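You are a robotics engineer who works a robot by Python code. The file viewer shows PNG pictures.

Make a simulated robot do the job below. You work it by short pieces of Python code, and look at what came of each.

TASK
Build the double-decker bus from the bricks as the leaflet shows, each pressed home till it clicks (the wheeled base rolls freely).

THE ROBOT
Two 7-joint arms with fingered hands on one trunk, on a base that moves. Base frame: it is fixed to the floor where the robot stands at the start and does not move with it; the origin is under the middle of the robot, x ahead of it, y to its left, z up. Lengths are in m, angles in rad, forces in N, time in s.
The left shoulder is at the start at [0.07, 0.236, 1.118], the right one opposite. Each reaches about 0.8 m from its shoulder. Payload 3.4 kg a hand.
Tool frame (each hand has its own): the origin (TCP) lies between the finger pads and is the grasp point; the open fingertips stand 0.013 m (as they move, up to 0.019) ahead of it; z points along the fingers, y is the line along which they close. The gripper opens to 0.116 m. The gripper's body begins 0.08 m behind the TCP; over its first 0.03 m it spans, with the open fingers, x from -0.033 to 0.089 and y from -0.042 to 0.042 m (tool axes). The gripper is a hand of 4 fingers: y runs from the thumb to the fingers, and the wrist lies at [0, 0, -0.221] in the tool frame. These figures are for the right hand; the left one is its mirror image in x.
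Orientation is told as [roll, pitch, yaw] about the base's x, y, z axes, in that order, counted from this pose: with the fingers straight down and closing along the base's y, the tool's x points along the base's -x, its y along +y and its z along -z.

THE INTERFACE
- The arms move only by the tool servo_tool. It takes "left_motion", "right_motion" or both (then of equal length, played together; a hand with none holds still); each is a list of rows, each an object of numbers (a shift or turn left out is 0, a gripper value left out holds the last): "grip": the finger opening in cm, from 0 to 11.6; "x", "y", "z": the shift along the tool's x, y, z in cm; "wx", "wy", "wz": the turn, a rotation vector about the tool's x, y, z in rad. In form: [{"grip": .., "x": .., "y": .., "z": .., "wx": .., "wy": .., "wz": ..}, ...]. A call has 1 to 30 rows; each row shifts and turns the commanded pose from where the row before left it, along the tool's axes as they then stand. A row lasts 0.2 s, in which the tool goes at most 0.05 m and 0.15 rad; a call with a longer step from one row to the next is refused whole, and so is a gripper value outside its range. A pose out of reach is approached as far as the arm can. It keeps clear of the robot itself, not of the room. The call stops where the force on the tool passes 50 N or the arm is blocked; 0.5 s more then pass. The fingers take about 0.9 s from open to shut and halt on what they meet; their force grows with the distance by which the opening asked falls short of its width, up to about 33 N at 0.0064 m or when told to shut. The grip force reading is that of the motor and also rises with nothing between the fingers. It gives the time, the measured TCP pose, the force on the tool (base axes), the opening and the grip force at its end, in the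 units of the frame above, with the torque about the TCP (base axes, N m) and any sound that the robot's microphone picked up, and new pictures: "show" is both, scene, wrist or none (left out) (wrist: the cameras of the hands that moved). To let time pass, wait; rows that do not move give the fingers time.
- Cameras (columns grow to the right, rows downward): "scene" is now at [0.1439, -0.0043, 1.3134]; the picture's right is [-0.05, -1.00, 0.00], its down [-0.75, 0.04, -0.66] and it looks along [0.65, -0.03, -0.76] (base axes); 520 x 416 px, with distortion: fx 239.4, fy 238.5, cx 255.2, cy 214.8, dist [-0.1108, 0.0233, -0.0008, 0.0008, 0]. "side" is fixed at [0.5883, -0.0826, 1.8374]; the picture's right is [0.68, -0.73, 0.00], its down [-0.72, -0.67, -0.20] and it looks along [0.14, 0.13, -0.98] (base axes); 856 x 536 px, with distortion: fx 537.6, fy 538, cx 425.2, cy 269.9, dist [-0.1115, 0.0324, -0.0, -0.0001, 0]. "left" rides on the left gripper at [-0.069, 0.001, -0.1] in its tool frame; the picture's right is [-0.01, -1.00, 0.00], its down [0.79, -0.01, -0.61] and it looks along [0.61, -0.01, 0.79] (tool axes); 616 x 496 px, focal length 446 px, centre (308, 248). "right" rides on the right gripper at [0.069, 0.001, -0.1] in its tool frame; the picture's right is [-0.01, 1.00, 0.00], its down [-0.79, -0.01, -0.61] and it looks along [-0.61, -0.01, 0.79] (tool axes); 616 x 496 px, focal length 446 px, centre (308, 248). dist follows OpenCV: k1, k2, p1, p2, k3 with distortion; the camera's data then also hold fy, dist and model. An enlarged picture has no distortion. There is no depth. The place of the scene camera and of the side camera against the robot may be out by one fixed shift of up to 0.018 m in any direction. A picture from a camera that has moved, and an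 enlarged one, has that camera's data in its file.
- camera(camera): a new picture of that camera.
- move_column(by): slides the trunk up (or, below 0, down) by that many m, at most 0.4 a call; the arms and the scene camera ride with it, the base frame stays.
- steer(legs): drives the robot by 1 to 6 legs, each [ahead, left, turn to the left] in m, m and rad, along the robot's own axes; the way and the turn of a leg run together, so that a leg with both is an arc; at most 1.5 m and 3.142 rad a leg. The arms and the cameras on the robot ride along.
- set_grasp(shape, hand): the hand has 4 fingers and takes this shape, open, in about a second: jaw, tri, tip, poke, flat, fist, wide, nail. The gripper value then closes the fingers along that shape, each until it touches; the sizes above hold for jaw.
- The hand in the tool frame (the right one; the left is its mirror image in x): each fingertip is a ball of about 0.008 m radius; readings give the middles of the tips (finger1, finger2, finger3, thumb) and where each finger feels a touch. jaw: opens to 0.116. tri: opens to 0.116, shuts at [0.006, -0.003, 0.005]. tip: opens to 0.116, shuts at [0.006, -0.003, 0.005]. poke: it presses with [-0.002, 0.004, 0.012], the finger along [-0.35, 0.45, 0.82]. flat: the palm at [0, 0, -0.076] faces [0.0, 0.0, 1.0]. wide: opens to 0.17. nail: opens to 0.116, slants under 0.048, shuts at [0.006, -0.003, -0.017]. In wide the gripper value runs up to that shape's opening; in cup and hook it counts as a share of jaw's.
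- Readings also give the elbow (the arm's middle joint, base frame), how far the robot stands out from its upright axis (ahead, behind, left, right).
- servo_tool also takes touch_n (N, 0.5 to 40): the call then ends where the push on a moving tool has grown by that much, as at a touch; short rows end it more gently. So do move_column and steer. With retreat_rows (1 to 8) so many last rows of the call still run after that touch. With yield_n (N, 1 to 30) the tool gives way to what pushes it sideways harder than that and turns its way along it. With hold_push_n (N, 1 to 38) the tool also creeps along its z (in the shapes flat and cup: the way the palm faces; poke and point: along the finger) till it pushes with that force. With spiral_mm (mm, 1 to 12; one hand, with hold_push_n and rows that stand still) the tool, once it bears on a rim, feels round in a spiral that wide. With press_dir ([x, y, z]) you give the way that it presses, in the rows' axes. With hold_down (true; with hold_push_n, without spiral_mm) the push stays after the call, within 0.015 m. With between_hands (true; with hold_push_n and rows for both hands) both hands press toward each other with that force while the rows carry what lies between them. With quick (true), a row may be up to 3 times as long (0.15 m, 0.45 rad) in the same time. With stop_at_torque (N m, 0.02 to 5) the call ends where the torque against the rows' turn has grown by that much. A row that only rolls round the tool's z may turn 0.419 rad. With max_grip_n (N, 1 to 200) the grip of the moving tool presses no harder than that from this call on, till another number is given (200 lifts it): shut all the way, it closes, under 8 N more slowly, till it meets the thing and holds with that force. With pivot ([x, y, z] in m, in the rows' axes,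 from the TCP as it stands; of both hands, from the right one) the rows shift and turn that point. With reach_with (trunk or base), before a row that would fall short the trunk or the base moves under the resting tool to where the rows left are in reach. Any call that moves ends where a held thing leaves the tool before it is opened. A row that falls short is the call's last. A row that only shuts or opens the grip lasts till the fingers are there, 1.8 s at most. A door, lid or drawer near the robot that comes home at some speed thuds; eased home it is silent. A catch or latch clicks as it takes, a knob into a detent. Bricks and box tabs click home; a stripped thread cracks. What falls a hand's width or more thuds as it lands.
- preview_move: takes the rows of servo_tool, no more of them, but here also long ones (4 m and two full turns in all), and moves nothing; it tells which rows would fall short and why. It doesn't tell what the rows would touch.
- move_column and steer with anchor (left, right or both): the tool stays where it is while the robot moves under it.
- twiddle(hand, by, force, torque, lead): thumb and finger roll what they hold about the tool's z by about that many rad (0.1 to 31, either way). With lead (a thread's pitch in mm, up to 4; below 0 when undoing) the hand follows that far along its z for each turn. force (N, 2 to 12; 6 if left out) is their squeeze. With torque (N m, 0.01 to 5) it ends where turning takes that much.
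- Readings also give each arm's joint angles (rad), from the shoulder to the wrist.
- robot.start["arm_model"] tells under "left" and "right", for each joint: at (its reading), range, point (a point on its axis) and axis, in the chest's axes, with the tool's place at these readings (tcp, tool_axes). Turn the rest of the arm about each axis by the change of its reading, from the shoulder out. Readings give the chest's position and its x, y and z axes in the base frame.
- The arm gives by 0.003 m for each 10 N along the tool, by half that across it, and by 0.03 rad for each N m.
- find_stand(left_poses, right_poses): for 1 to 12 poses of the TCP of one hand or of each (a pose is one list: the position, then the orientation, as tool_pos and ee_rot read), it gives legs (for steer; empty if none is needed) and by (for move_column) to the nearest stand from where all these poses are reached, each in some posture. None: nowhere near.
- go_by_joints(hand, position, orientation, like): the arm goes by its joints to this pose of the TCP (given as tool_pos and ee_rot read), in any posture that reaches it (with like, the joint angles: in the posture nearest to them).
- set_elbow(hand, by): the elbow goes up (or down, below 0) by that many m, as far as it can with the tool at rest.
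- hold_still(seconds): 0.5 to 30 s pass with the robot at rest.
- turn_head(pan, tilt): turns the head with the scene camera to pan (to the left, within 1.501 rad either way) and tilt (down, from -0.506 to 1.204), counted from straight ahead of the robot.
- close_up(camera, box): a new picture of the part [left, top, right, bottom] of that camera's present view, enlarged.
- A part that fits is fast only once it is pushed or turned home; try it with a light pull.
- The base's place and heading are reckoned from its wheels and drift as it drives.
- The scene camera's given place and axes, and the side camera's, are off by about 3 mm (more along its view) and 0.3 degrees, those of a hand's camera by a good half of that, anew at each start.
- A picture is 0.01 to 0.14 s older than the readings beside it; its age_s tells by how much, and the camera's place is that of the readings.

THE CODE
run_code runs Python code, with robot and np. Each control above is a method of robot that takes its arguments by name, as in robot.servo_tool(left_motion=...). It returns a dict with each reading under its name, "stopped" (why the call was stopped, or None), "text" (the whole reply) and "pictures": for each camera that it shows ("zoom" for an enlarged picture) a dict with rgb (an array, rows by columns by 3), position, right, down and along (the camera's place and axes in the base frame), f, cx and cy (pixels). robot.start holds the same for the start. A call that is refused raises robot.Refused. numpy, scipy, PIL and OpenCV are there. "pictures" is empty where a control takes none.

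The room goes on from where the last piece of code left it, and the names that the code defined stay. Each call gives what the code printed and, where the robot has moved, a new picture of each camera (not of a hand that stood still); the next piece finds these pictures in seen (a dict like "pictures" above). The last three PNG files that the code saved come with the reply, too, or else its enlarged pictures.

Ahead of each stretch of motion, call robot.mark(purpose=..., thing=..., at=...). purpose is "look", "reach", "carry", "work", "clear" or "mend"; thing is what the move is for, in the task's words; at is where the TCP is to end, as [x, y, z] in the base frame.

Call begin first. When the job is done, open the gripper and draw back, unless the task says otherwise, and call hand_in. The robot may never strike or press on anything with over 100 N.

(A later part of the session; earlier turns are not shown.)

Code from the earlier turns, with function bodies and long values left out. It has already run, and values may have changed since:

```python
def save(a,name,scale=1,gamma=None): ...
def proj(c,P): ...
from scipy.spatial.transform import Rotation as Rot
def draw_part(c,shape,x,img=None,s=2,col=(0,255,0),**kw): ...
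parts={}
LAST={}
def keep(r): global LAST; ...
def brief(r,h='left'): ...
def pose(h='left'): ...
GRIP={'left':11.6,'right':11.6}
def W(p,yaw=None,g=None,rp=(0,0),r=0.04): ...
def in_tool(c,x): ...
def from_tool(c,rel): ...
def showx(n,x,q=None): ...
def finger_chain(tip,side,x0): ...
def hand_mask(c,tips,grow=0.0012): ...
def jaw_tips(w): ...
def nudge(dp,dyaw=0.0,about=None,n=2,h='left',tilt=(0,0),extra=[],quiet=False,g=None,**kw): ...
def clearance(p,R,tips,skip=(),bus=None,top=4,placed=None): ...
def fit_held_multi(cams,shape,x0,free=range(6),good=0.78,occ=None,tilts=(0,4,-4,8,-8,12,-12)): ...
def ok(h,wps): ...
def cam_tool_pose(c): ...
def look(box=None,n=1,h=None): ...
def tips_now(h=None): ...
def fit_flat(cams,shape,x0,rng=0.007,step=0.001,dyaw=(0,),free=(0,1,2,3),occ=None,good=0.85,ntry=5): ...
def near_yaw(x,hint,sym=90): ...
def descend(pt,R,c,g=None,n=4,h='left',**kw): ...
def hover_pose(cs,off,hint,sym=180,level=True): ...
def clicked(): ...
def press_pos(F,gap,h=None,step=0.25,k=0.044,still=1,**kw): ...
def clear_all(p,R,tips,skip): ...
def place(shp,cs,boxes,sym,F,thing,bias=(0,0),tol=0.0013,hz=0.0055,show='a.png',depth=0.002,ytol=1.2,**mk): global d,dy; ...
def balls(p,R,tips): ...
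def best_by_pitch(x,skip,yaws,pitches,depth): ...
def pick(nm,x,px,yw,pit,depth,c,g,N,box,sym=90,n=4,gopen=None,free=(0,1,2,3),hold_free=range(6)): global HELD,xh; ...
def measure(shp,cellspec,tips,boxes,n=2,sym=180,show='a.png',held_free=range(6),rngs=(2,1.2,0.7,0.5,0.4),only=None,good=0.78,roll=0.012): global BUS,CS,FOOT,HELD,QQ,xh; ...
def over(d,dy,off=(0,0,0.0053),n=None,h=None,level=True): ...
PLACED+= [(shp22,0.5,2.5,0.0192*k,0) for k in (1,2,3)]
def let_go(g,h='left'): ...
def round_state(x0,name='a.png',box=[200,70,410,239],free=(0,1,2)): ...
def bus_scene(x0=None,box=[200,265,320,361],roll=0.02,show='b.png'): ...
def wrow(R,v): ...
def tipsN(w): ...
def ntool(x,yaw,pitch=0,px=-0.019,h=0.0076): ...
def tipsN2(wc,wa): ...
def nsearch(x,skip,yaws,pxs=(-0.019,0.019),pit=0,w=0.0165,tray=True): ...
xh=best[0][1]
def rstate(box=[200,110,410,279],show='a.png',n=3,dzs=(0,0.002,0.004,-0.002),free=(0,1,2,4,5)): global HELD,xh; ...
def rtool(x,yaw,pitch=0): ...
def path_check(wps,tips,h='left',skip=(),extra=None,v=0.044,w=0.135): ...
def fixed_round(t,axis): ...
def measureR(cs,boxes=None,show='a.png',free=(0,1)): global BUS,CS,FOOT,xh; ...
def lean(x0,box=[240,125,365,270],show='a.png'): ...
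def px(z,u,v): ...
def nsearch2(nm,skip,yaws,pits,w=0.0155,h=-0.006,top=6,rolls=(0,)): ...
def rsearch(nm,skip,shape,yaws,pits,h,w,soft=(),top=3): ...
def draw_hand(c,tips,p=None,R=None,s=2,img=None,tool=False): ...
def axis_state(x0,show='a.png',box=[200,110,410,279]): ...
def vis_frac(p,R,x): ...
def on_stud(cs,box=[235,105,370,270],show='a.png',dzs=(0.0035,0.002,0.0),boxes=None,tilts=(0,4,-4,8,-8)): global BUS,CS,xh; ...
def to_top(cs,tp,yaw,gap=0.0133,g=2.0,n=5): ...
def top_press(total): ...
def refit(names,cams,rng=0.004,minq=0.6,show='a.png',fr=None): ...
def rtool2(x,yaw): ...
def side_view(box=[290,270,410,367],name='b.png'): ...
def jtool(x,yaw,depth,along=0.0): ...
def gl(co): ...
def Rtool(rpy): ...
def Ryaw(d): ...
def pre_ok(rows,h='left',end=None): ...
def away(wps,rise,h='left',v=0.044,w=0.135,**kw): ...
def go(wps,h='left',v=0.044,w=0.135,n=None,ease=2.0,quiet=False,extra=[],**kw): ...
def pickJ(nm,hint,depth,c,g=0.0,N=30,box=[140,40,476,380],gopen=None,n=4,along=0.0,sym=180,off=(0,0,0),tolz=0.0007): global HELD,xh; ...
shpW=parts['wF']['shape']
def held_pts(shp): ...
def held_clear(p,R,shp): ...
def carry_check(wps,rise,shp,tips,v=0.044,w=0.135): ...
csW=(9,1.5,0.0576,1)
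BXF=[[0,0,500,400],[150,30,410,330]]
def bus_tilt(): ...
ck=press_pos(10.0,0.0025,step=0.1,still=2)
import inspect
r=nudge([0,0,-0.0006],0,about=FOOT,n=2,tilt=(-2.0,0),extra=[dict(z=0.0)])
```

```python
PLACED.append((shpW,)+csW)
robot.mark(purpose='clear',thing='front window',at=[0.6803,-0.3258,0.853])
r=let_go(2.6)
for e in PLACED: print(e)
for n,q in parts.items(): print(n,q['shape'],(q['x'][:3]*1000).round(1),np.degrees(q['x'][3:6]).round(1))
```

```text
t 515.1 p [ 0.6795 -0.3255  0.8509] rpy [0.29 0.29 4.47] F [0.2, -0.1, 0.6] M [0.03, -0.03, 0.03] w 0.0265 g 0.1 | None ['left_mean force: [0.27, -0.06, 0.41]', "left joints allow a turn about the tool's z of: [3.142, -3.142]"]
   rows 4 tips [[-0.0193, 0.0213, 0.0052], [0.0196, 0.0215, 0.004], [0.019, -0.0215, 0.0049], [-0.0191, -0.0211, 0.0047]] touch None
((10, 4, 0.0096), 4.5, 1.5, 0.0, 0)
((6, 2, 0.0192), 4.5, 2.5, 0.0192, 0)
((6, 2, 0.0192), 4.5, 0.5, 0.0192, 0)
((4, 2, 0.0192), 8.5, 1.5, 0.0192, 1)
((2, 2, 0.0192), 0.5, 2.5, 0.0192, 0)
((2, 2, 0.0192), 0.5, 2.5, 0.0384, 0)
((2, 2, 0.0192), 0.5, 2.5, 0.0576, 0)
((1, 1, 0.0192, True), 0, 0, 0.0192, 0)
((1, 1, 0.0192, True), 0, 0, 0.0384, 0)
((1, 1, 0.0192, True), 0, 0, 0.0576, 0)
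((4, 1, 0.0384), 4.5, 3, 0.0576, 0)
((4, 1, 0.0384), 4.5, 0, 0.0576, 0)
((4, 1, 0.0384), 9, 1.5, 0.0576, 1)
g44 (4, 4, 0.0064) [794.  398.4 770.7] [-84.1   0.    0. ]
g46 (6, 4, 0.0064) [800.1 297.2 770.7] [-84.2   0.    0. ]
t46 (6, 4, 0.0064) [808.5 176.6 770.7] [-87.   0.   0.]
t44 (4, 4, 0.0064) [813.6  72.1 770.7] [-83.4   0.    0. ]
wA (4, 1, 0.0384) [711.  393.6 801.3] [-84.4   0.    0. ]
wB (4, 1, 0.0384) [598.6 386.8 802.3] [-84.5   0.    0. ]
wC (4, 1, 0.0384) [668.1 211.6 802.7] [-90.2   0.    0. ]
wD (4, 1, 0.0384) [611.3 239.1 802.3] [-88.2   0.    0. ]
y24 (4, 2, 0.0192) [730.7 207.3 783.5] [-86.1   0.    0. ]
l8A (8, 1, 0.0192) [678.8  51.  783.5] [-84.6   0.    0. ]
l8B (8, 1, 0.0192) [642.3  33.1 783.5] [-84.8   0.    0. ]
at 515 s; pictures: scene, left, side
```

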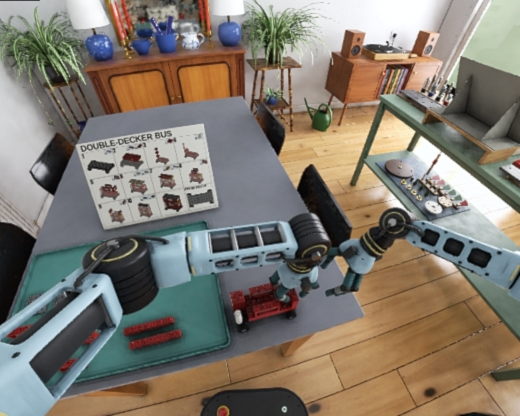

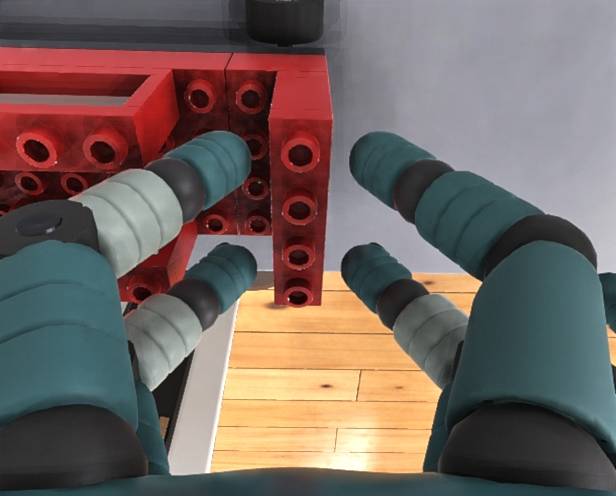

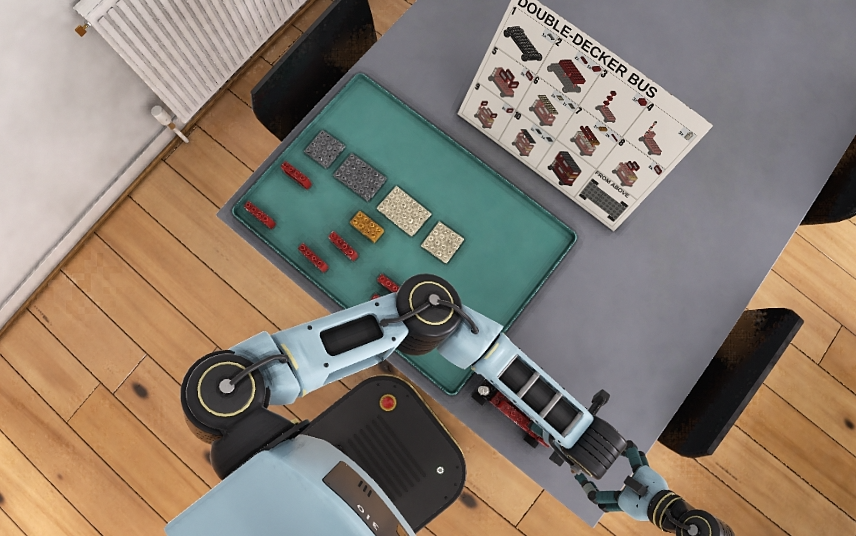

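```python
x=parts['t46']['x']; yw=near_yaw(x,94,180); print(yw)
for g in (0.072,0.076,0.08):
    p,R=jtool(x,yw,-0.0016); print(g,p,clearance(p,R,jaw_tips(g),top=4))
p,R=jtool(x,yw,-0.0016)
wps=[W([0.70,-0.20,0.92],yaw=25,g=4.0,r=0.05),W([0.80,0.12,0.86],yaw=yw,g=7.4,r=0.05),W(p+[0,0,0.030],yaw=yw,g=7.4,rp=(0,0))]
carry_check(wps,0.03,None,jaw_tips(0.04))
```

```text
93.01794665226811
0.072 [0.80848162 0.17662683 0.7773    ] [(3.2, 'y24', 0), (4.1, 't46', 0), (45.7, 't44', 2), (45.8, 'g46', 0)]
0.076 [0.80848162 0.17662683 0.7773    ] [(1.8, 'y24', 0), (6.1, 't46', 0), (46.3, 'g46', 0), (46.3, 't44', 2)]
0.08 [0.80848162 0.17662683 0.7773    ] [(0.5, 'y24', 0), (8.1, 't46', 1), (46.9, 'g46', 0), (46.9, 't44', 2)]
rows 16 part [] hand [(17.6, 'bus10', 0), (19.6, 't46', 15), (21.7, 'bus12', 1), (43.1, 'bus6', 3)]
at 515 s; pictures: none, as the robot has not moved
```

```python
robot.mark(purpose='reach',thing='tan 4x6 plate',at=list(map(float,p)))
wps=[W([0.70,-0.20,0.92],yaw=25,g=4.0,r=0.05),W([0.80,0.12,0.86],yaw=yw,g=7.1,r=0.05),W(p+[0,0,0.030],yaw=yw,g=7.1,rp=(0,0))]
away(wps,0.03)
cz=look([120,0,500,330],3); cz['mask']=hand_mask(cz,tips_now()); refit(['t46','y24'],[cz],fr=(0,1,2,3)); print(tips_now())
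```

```text
t 520.3 p [0.8089 0.1776 0.8065] rpy [-0.34  0.11 93.05] F [-0.1, 0.1, 0.2] M [-0.02, 0.01, -0.02] w 0.07 g 0.1 | None ["left joints allow a turn about the tool's z of: [3.491, -2.443]"]
   err mm [ 0.42  0.97 -0.8 ] rows 20
t46 [809.57 175.97 770.53] yaw -86.92 tilt 0.00 0.00 {'n': 1388, 'inl': 0.98, 'med': 0.044, 'sd': [0.02, 0.03, 0.06, 0.03]}
    moved [ 1.1 -0.7 -0.2]
y24 fail need at least one array to concatenate
[[-0.0188, 0.0421, 0.0048], [0.0186, 0.0426, 0.0046], [0.0189, -0.043, 0.0043], [-0.019, -0.0426, 0.0047]]
at 520 s; pictures: scene, left, side, a.png
```

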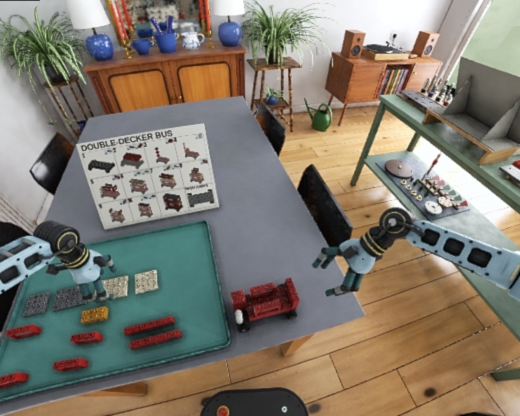

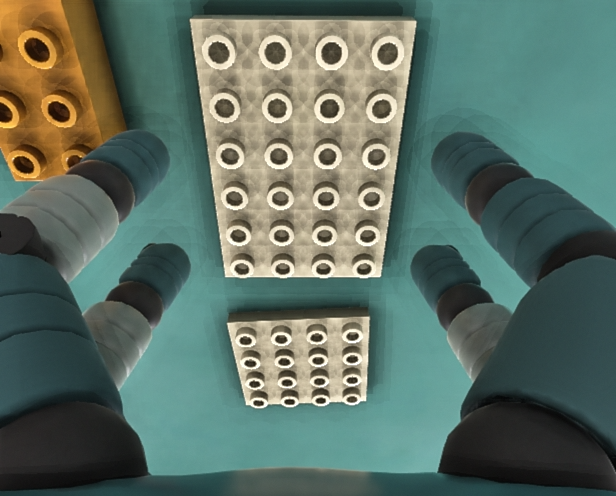

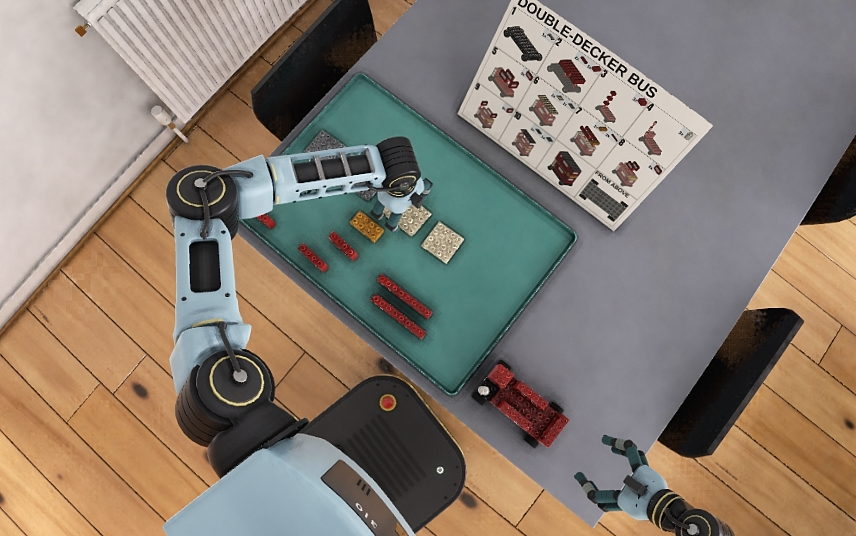

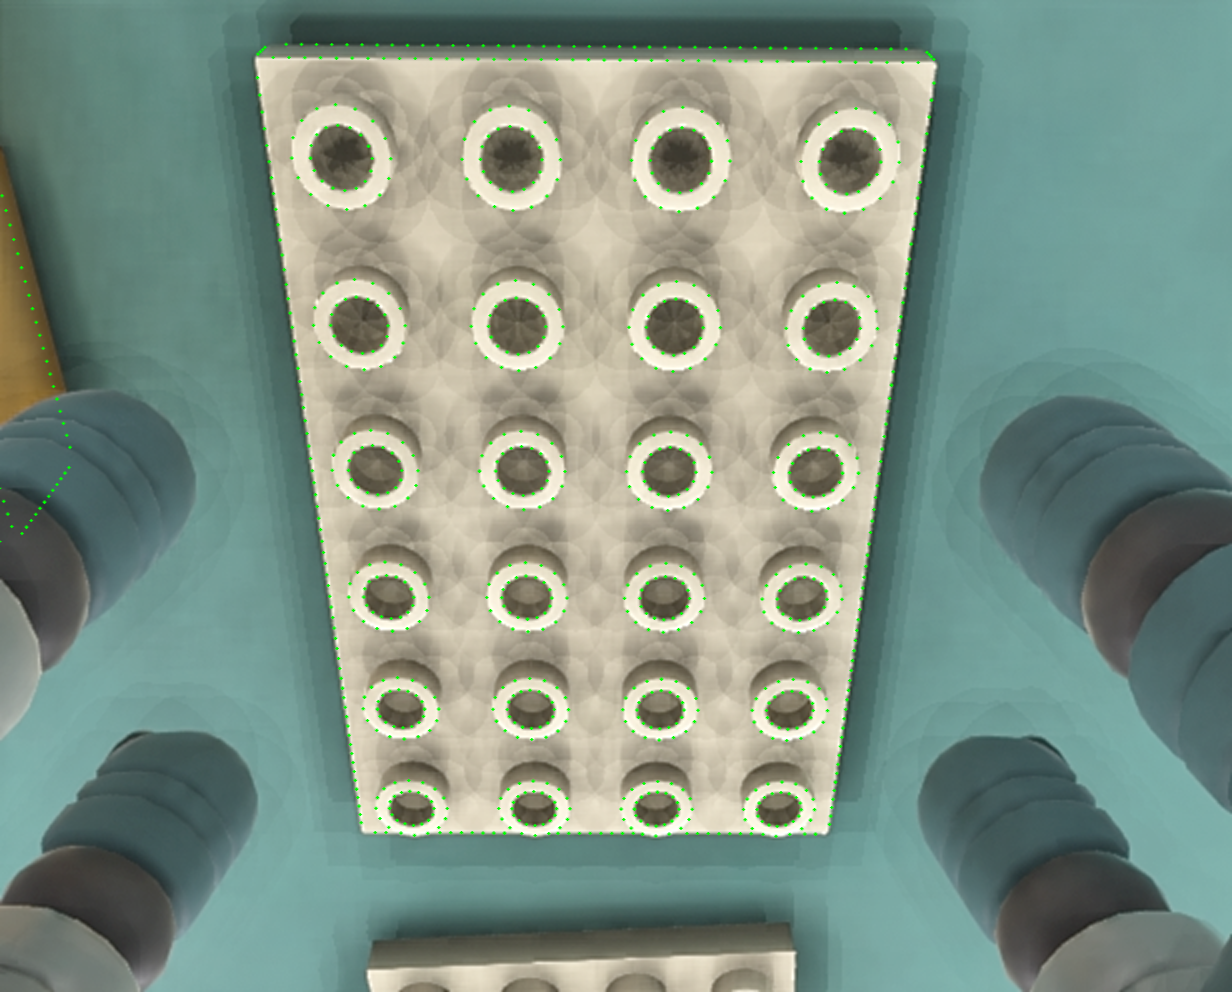

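```python
c0=look([0,0,616,496],3); c0['mask']=hand_mask(c0,tips_now()); refit(['t44','y24'],[c0],fr=(0,1,3),show=None)
x=parts['t46']['x']; yw=near_yaw(x,94,180)
pg,Rg=jtool(x,yw,-0.0016); print(clearance(pg,Rg,jaw_tips(0.070),top=3))
descend(pg,Rg,cz,n=4)
c=look([80,0,540,380],2); c['mask']=hand_mask(c,tips_now()); xb,q=fit_flat([c],parts['t46']['shape'],x,rng=0.003,free=(0,1,2,3)); showx('t46',xb,q)
pg,Rg=jtool(xb,near_yaw(xb,94,180),-0.0016); pc,Rc=cam_tool_pose(c); dp=pg-pc; print('left to go (tool)',(Rc.T@dp*1000).round(2),np.degrees(Rot.from_matrix(Rg@Rc.T).as_rotvec()).round(2)); print(tips_now(),LAST.get('left_touch'))
```

```text
t44 [814.7   71.71 770.7 ] yaw -83.38 tilt 0.00 0.00 {'n': 956, 'inl': 0.54, 'med': 0.188, 'sd': [0.04, 0.05, 0.11]}
    moved [ 1.1 -0.4  0. ]
y24 [732.16 207.23 783.5 ] yaw -86.26 tilt 0.00 0.00 {'n': 218, 'inl': 0.93, 'med': 0.061, 'sd': [0.04, 0.05, 0.16]}
    moved [ 1.5 -0.1  0. ]
[(3.1, 't46', 1), (3.4, 'y24', 0), (45.1, 't44', 2)]
move [  0.7  -0.1 -28.3] [0.06 0.21 0.11]
t 521.3 p [0.8101 0.1764 0.7787] rpy [1.700e-01 6.000e-02 9.305e+01] F [-0.8, 0.1, 0.9] M [-0.02, -0.08, 0.02] w 0.0698 g 0.1 | None ['left_touch: [-, -, [0.0187, -0.0469, 0.0133], [-0.0136, -0.0477, 0.0125]]', "left joints allow a turn about the tool's z of: [3.491, -2.443]"]
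t46 [809.18 177.53 771.15] yaw -87.01 tilt 0.00 0.00 {'n': 1390, 'inl': 1.0, 'med': 0.047, 'sd': [0.02, 0.03, 0.05, 0.03]}
left to go (tool) [-0.99 -0.28  0.57] [-0.05 -0.25  0.1 ]
[[-0.0188, 0.0421, 0.0048], [0.0186, 0.0426, 0.0046], [0.0189, -0.043, 0.0043], [-0.019, -0.0426, 0.0047]] [None, None, [0.0187, -0.0469, 0.0133], [-0.0136, -0.0477, 0.0125]]
at 521 s; pictures: scene, left, side, 1473_zoom.png, 1475_zoom.png, 1476_zoom.png
```

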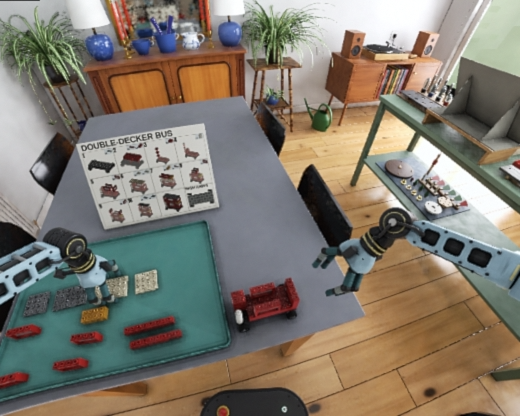

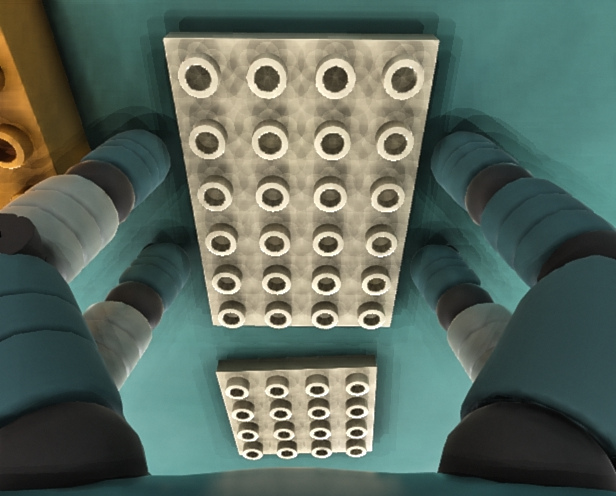

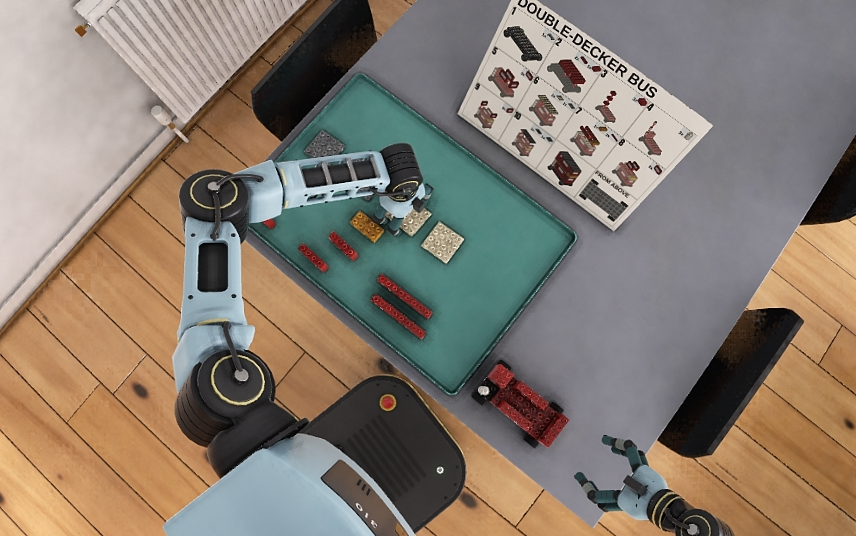

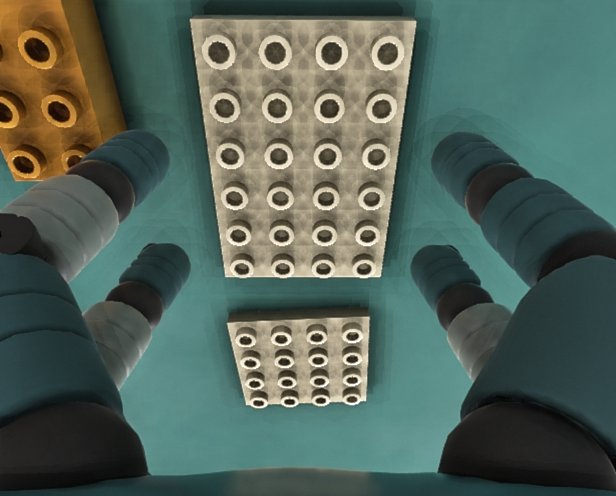

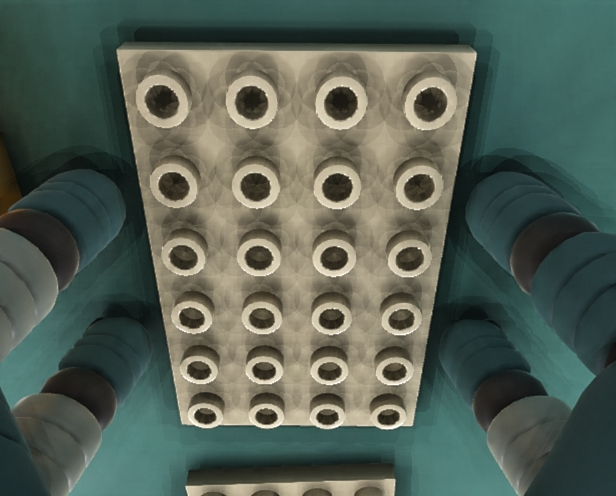

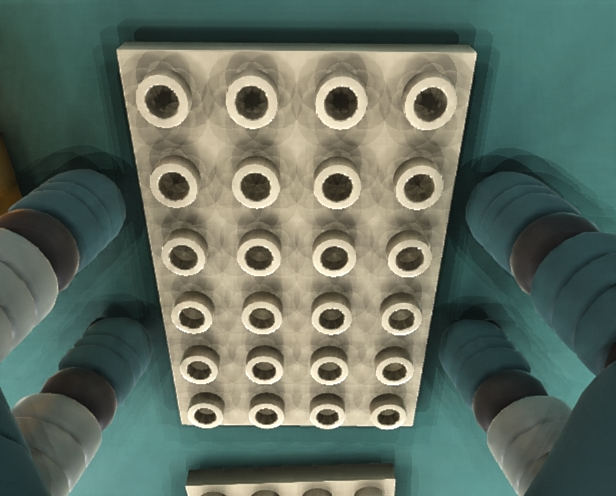

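```python
shpT=parts['t46']['shape']
r=keep(robot.servo_tool(left_motion=[dict(z=0.08),dict(z=0.0),dict(grip=0.0)],max_grip_n=10,hold_push_n=3)); GRIP['left']=0; brief(r); print(tips_now())
c=look([80,0,540,380],2); c['mask']=hand_mask(c,tips_now())
xh,q=fit_held_multi([c],shpT,xb); showx('held',xh,q); HELD=in_tool(c,xh); print('in hand',(HELD[0]*1000).round(2),HELD[1][:,2].round(3))
save(draw_part(c,shpT,xh,s=1.3),'a.png')
```

```text
t 522.5 p [0.8101 0.1763 0.779 ] rpy [1.700e-01 6.000e-02 9.305e+01] F [0.2, 0.0, 1.9] M [-0.01, 0.0, -0.01] w 0.06 g 4.9 | None ['left_mean force: [0.27, 0.22, 3.5]', 'left_touch: [[-0.0177, 0.0357, 0.0081], [0.0182, 0.0345, 0.0095], [0.0198, -0.0339, 0.0091], [-0.0176, -0.0332, 0.0076]]', "left joints allow a turn about the tool's z of: [3.491, -2.443]"]
[[-0.0193, 0.0388, 0.0052], [0.0194, 0.0376, 0.0051], [0.0188, -0.0383, 0.0052], [-0.0186, -0.0368, 0.0045]]
held [808.6  177.39 771.11] yaw -86.36 tilt -0.15 0.20 {'n': 1341, 'inl': 0.99, 'med': 0.043, 'sd': [0.02, 0.04, 0.06, 0.03, 0.07, 0.09]}
in hand [-1.01  0.26  7.48] [-0.004 -0.001 -1.   ]
at 523 s; pictures: scene, left, side, a.png
```

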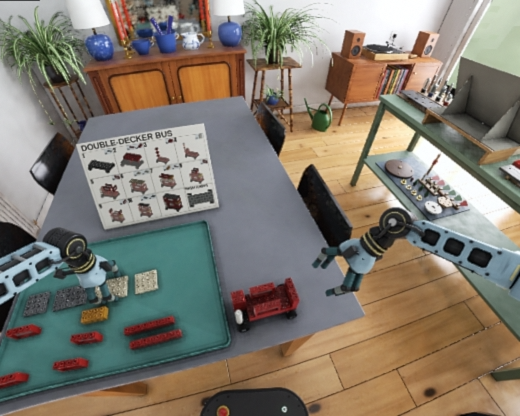

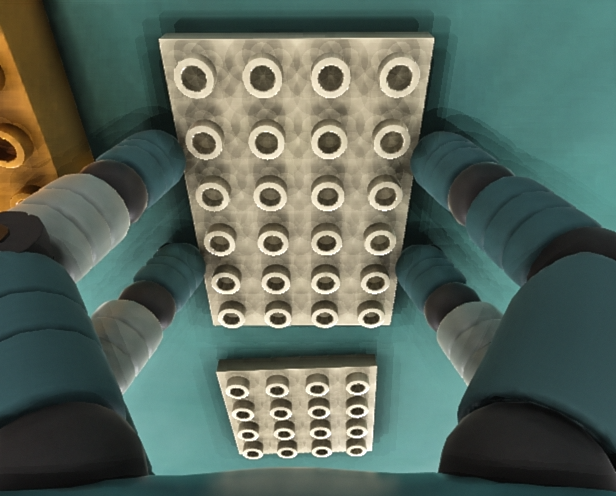

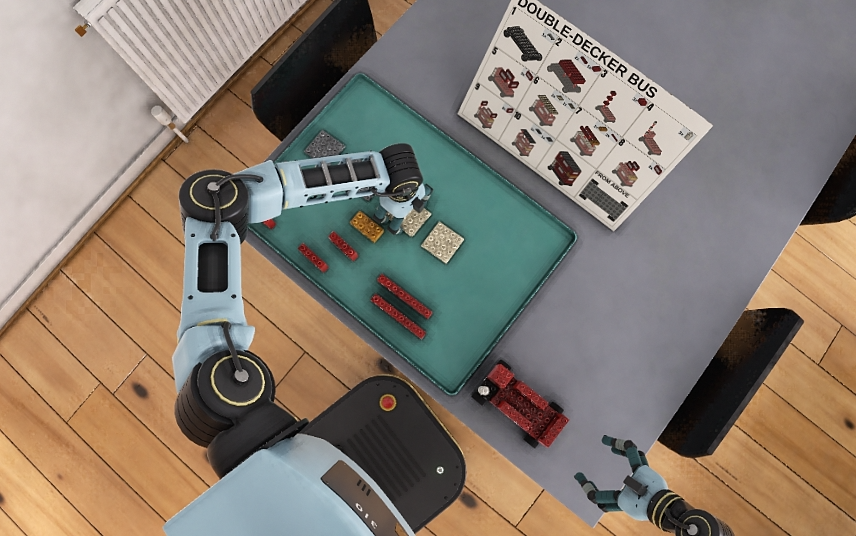

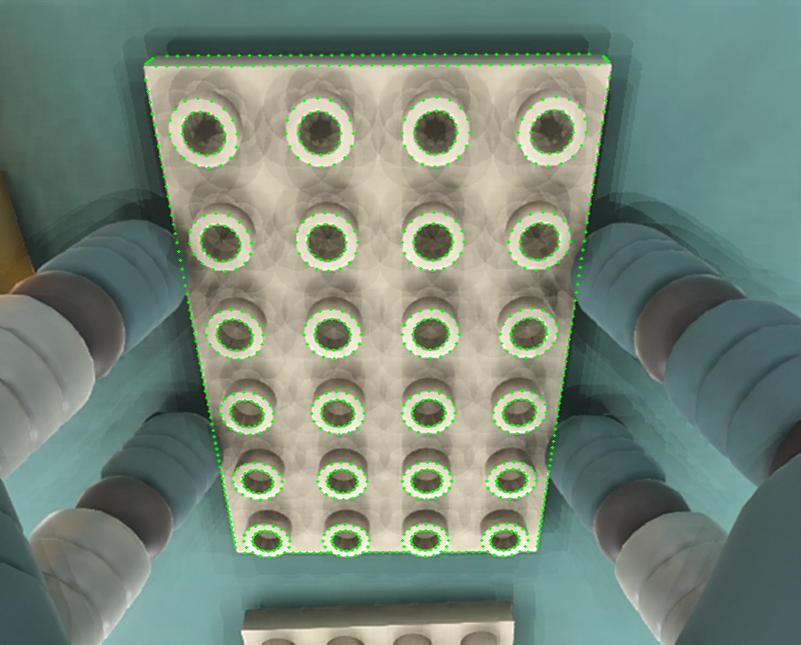

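```python
csT=(2.5,1.5,0.064,0)
pt,e=hover_pose(csT,(0,0,0.012),94); print(pt,e)
robot.mark(purpose='carry',thing='tan 4x6 plate',at=list(map(float,pt)))
parts.pop('t46')
r=keep(robot.servo_tool(left_motion=[dict(z=-0.3),dict(z=-0.6),dict(z=-0.6)])); brief(r); print(tips_now())
c=look([80,0,540,380],2); c['mask']=hand_mask(c,tips_now())
xh,q=fit_held_multi([c],shpT,from_tool(c,HELD)); showx('held',xh,q); HELD=in_tool(c,xh); print('in hand',(HELD[0]*1000).round(2),HELD[1][:,2].round(3))
save(draw_part(c,shpT,xh,s=1.3),'a.png')
```

```text
[ 0.67316351 -0.22389536  0.87547907] [-3.77834873e-02 -2.31093918e-01  9.26914978e+01]
t 523.9 p [0.8093 0.1774 0.7911] rpy [2.900e-01 6.000e-02 9.305e+01] F [0.0, 0.1, -0.6] M [-0.01, 0.01, 0.01] w 0.0269 g 0.1 | stopped in row 3 (left hand): the held thing left the tool; the commanded pose is now the measured one ["left joints allow a turn about the tool's z of: [3.491, -2.443]", 'stopped in row 3 (left hand): the held thing left the tool; the commanded pose is now the measured one']
[[-0.0185, 0.0209, 0.0044], [0.0191, 0.0211, 0.0048], [0.0187, -0.0209, 0.0044], [-0.0189, -0.0208, 0.0048]]
held [807.47 178.4  781.66] yaw -86.71 tilt -10.66 1.33 {'n': 789, 'inl': 0.53, 'med': 0.128, 'sd': [0.05, 0.05, 0.11, 0.09, 0.17, 0.36]}
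in hand [-1.72  0.37  7.76] [-0.186 -0.028 -0.982]
at 524 s; pictures: scene, left, side, a.png
```

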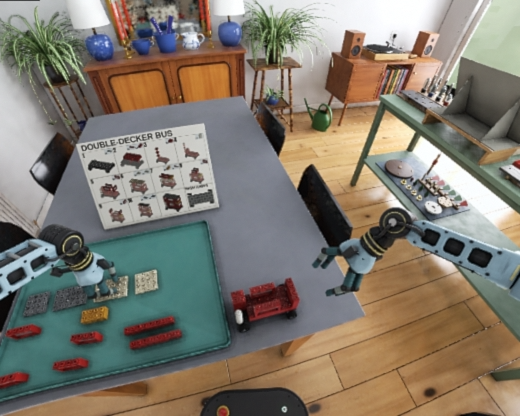

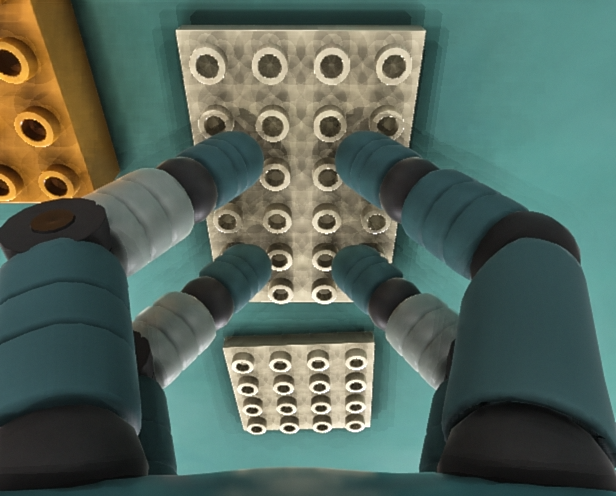

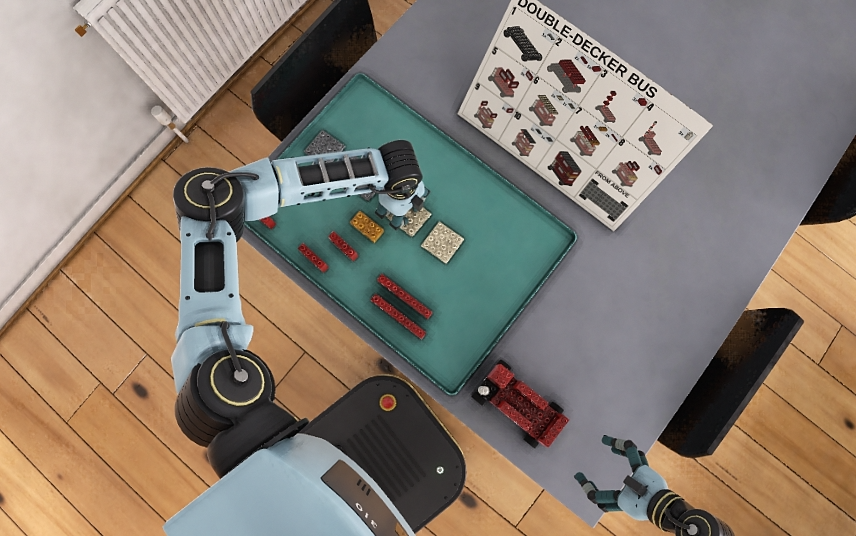

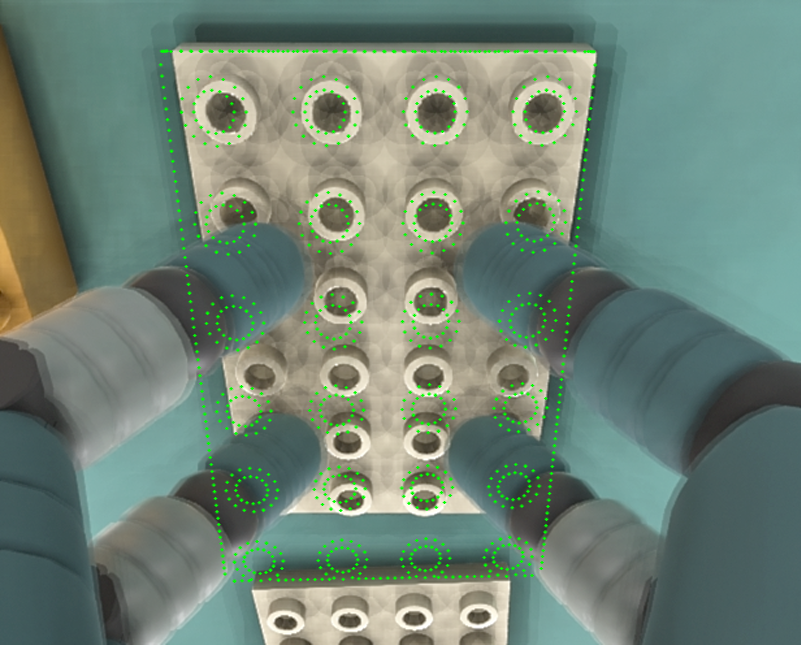

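```python
parts['t46']=dict(shape=shpT,x=xb.copy())
c=look([80,0,540,380],3); c['mask']=hand_mask(c,tips_now()); refit(['t46'],[c],fr=(0,1,2,3))
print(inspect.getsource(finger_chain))
print(robot.preview_move(left_motion=[dict(z=-2.0,grip=6.0)])['text'])
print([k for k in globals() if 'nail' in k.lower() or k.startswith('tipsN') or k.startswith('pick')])
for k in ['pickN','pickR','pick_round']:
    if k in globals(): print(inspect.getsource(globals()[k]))
```

```text
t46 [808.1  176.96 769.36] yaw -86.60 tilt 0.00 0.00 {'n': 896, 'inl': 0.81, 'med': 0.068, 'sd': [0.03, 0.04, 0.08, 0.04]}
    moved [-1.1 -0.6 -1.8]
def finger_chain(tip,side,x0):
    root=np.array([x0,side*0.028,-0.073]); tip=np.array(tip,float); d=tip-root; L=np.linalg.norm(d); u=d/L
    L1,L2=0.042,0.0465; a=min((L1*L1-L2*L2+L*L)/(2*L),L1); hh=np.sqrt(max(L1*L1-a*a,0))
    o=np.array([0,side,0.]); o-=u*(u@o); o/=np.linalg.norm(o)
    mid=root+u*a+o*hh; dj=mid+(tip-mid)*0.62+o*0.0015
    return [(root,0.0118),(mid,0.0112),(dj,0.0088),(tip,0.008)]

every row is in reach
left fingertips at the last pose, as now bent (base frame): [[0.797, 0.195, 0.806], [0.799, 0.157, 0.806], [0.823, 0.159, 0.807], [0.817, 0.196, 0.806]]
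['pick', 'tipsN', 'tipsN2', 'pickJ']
at 525 s; pictures: scene, left, side, a.png
```

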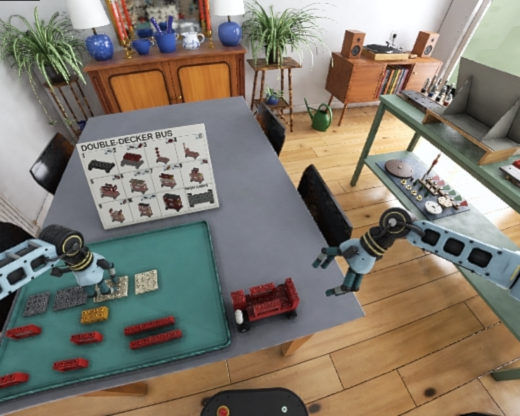

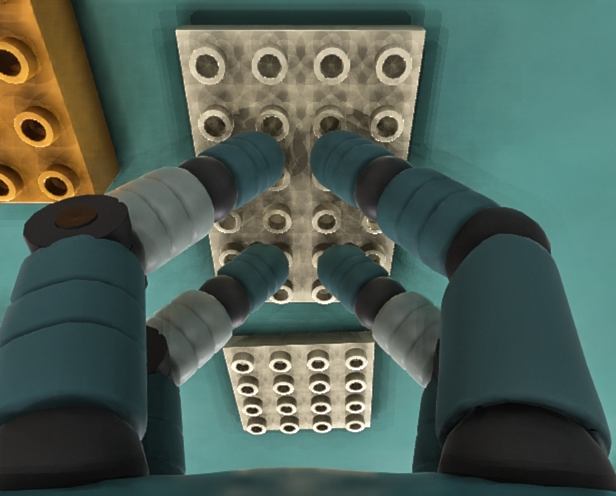

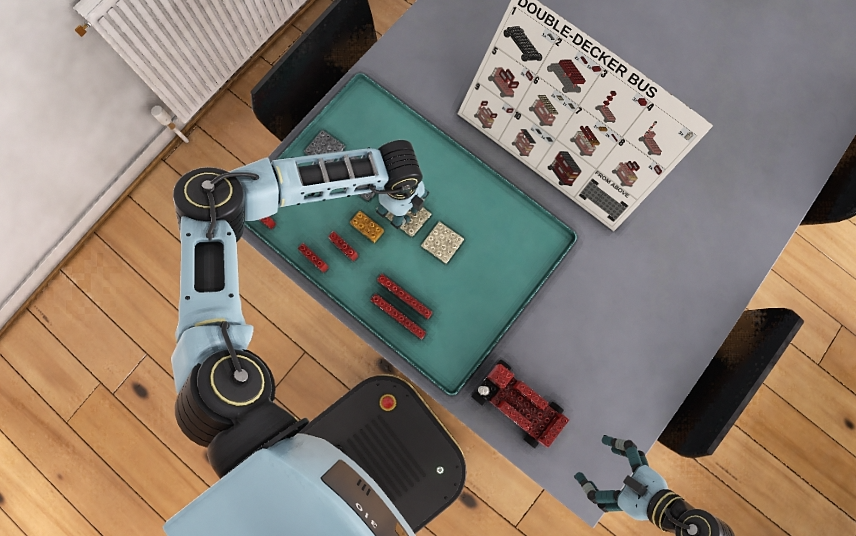

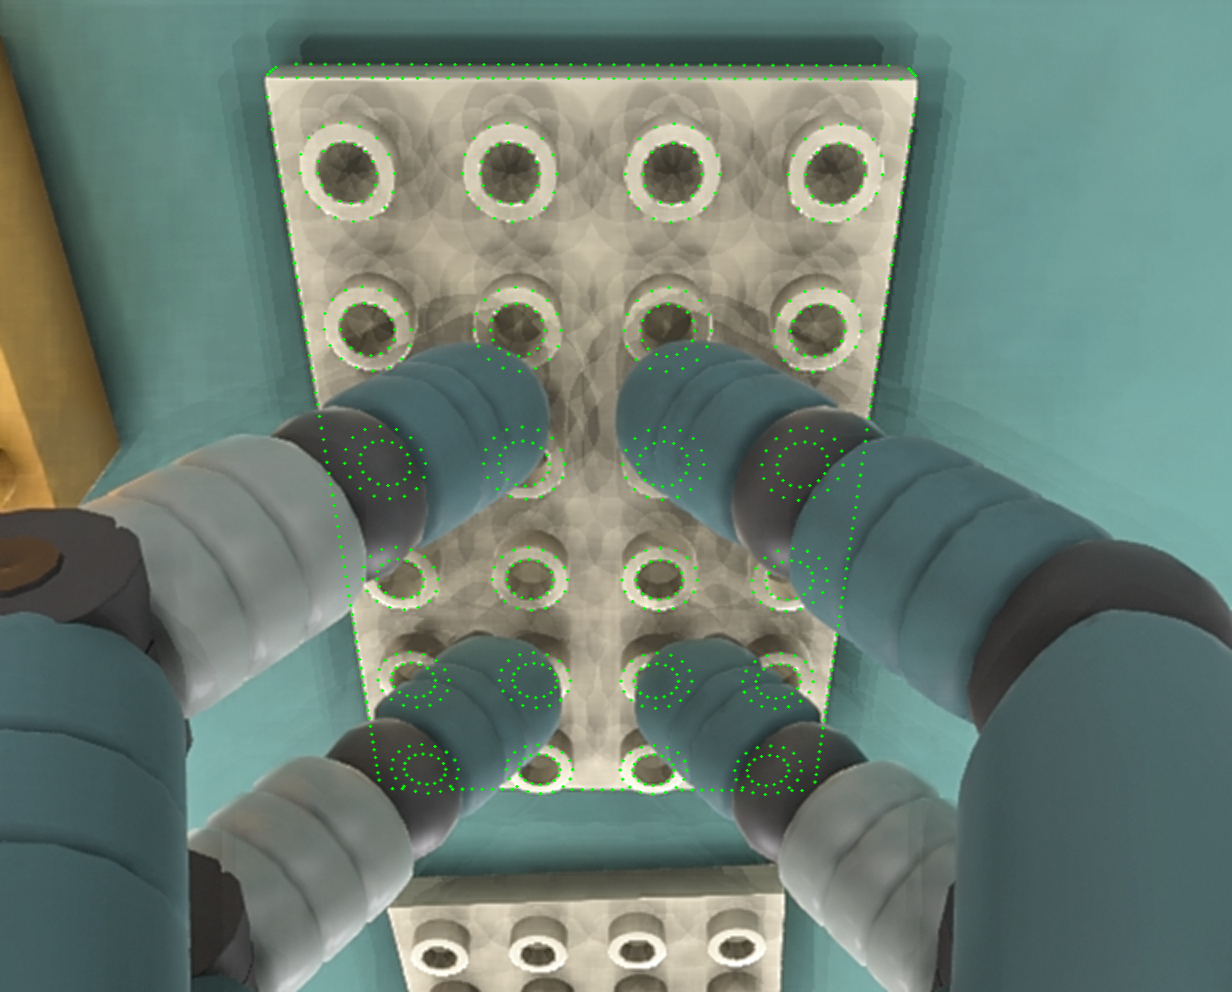

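```python
robot.mark(purpose='mend',thing='tan 4x6 plate',at=[0.809,0.177,0.765])
r=keep(robot.servo_tool(left_motion=[dict(z=-0.7),dict(z=-0.9)])); brief(r)
r=keep(robot.set_grasp(shape='nail',hand='left')); brief(r); print(tips_now()); GRIP['left']=11.6
r=keep(robot.servo_tool(left_motion=[dict(grip=6.4)])); GRIP['left']=6.4; brief(r); print(tips_now())
```

```text
t 525.7 p [0.809  0.1758 0.807 ] rpy [1.700e-01 6.000e-02 9.305e+01] F [0.7, 0.0, -0.5] M [0.02, 0.0, 0.0] w 0.0002 g 10.2 | None ["left joints allow a turn about the tool's z of: [3.491, -2.443]"]
t 526.6 p [0.8089 0.1759 0.8069] rpy [2.900e-01 6.000e-02 9.305e+01] F [-0.2, -0.6, -0.1] M [0.0, 0.0, -0.02] w 0.1161 g 0.0 | None []
[[-0.0193, 0.0617, 0.0061], [0.0194, 0.0611, 0.0064], [0.0191, -0.0634, 0.0062], [-0.019, -0.062, 0.0059]]
t 528.4 p [0.8089 0.1759 0.8069] rpy [2.900e-01 6.000e-02 9.305e+01] F [0.2, -0.3, 0.6] M [-0.02, 0.0, 0.01] w 0.0646 g 0.0 | None ['left_mean force: [0.07, 0.13, 0.08]', "left joints allow a turn about the tool's z of: [3.491, -2.443]"]
[[-0.0198, 0.038, -0.0018], [0.019, 0.0378, -0.0024], [0.0191, -0.0382, -0.0024], [-0.0186, -0.0404, -0.0015]]
at 528 s; pictures: scene, left, side
```

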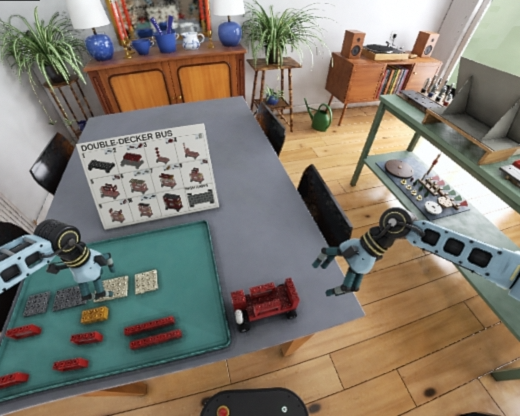

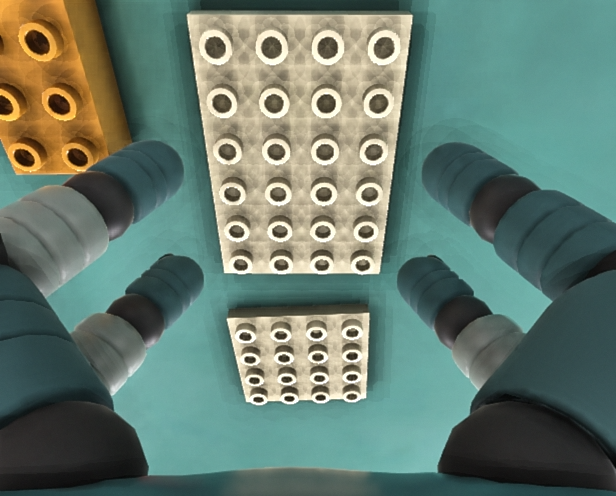

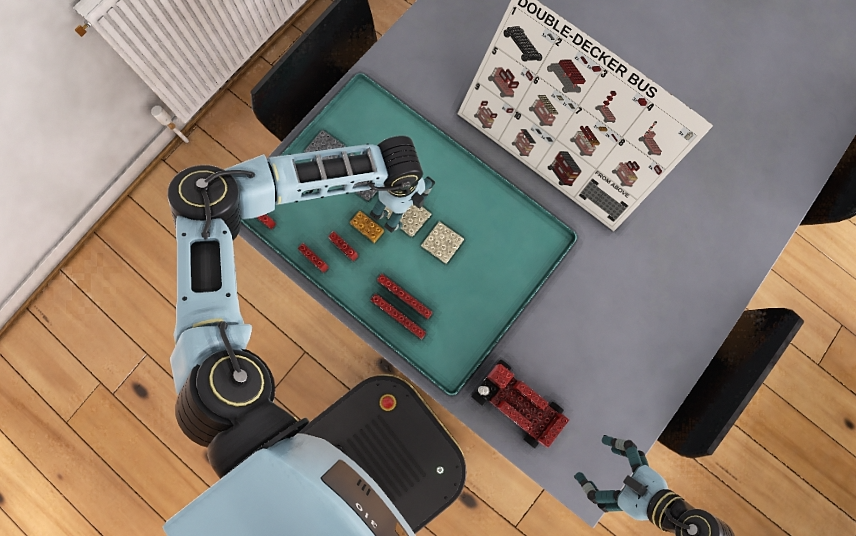

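```python
cr=robot.camera(camera='right')['pictures']['right']
pl,Rl=pose('left'); uv=proj(cr,np.array([pl])); print(uv,cr['position'])
u,v=uv[0]; box=[int(u-52),int(v-42),int(u+52),int(v+42)]
z=look(box,4,h='right'); save(z['rgb'][::-1,::-1].copy(),'b.png',2.0,gamma=0.7)
save(cr['rgb'][::-1,::-1].copy(),'a.png',1.5)
```

```text
[[208.36619216 334.72912559]] [ 0.6959 -0.5368  0.8954]
at 528 s; pictures: b.png, a.png
```

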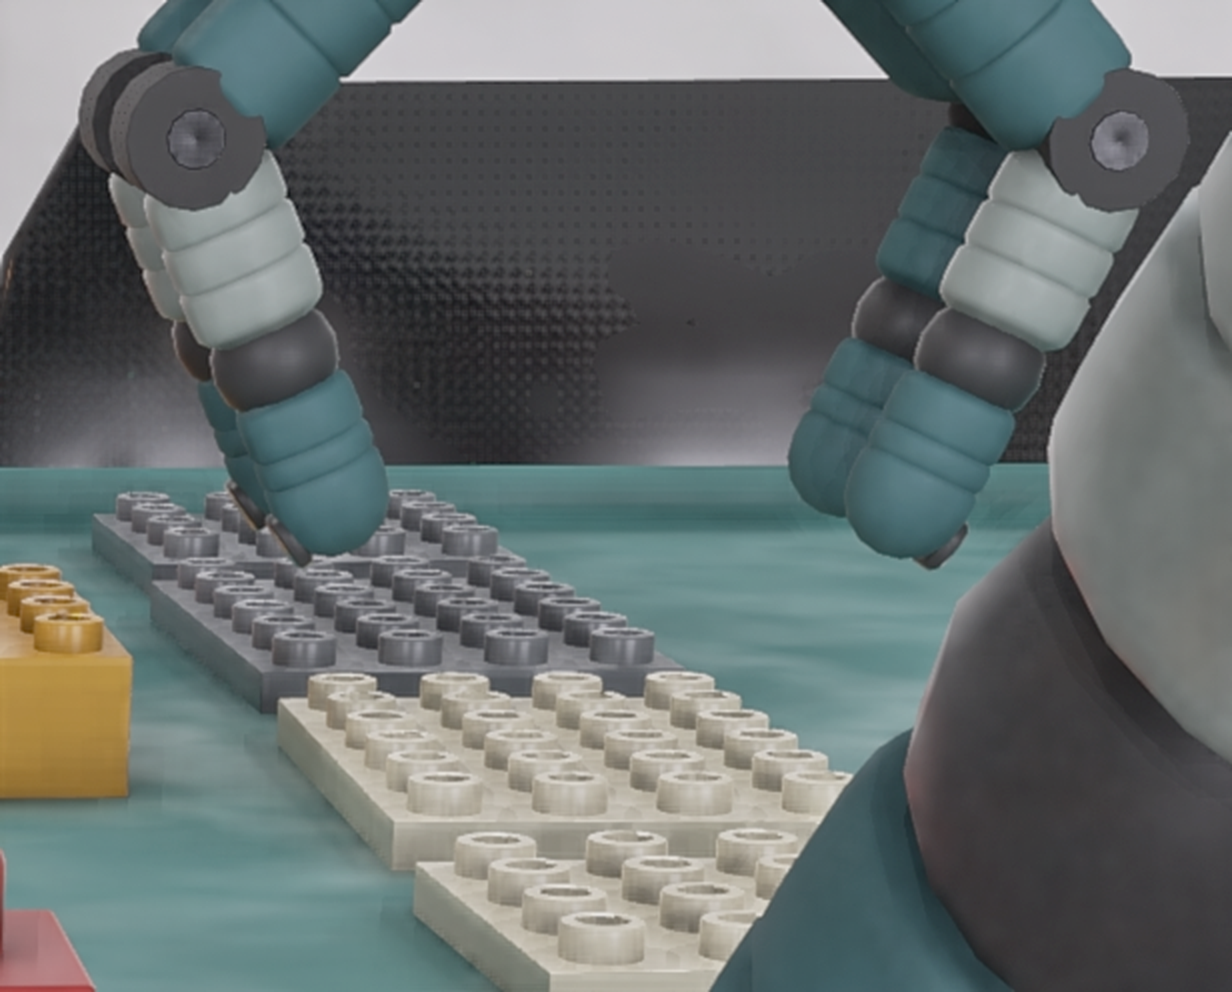

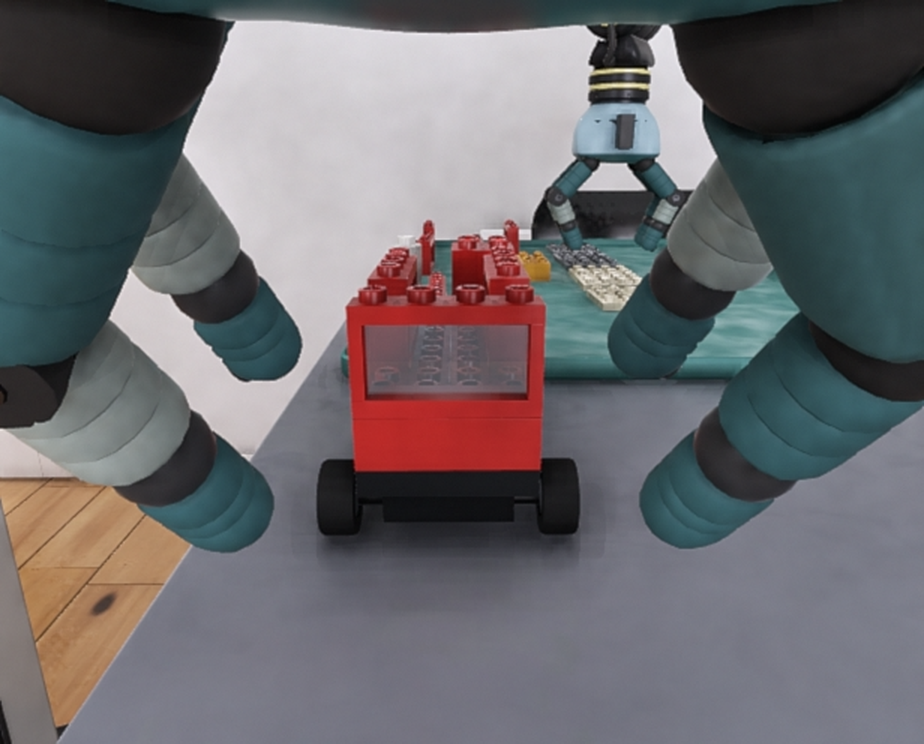

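```python
x=parts['t46']['x']; yw=near_yaw(x,94,180); c=look([80,0,540,380],2); c['mask']=hand_mask(c,tips_now()); x,q=fit_flat([c],shpT,x,rng=0.003,free=(0,1,2,3)); showx('t46',x,q); parts['t46']['x']=x
Rg=Ryaw(yw); pg=x[:3]+[0,0,0.012]
descend(pg,Rg,c,g=5.6,n=4); print(tips_now())
def finger_view(name='b.png',half=52,dz=0.0):
    cr=robot.camera(camera='right')['pictures']['right']; u,v=proj(cr,np.array([pose('left')[0]+[0,0,dz]]))[0]; box=[int(u-half),int(v-half*0.8),int(u+half),int(v+half*0.8)]
    z=look(box,4,h='right'); save(z['rgb'][::-1,::-1].copy(),name,2.0,gamma=0.7); return z
z=finger_view(dz=0.01)
```

```text
t46 [807.75 176.49 770.47] yaw -86.55 tilt 0.00 0.00 {'n': 1392, 'inl': 0.99, 'med': 0.046, 'sd': [0.02, 0.03, 0.06, 0.03]}
move [ -0.4   1.1 -24.1] [-0.13 -0.26  0.41]
t 529.8 p [0.8081 0.1774 0.7825] rpy [-0.29  0.   93.56] F [-1.0, -0.3, -1.0] M [0.01, -0.02, -0.01] w 0.0546 g 0.2 | None ["left joints allow a turn about the tool's z of: [3.491, -2.443]"]
[[-0.0194, 0.0274, -0.0094], [0.0189, 0.0269, -0.0087], [0.0182, -0.028, -0.009], [-0.0193, -0.03, -0.0085]]
at 530 s; pictures: scene, left, side, b.png
```

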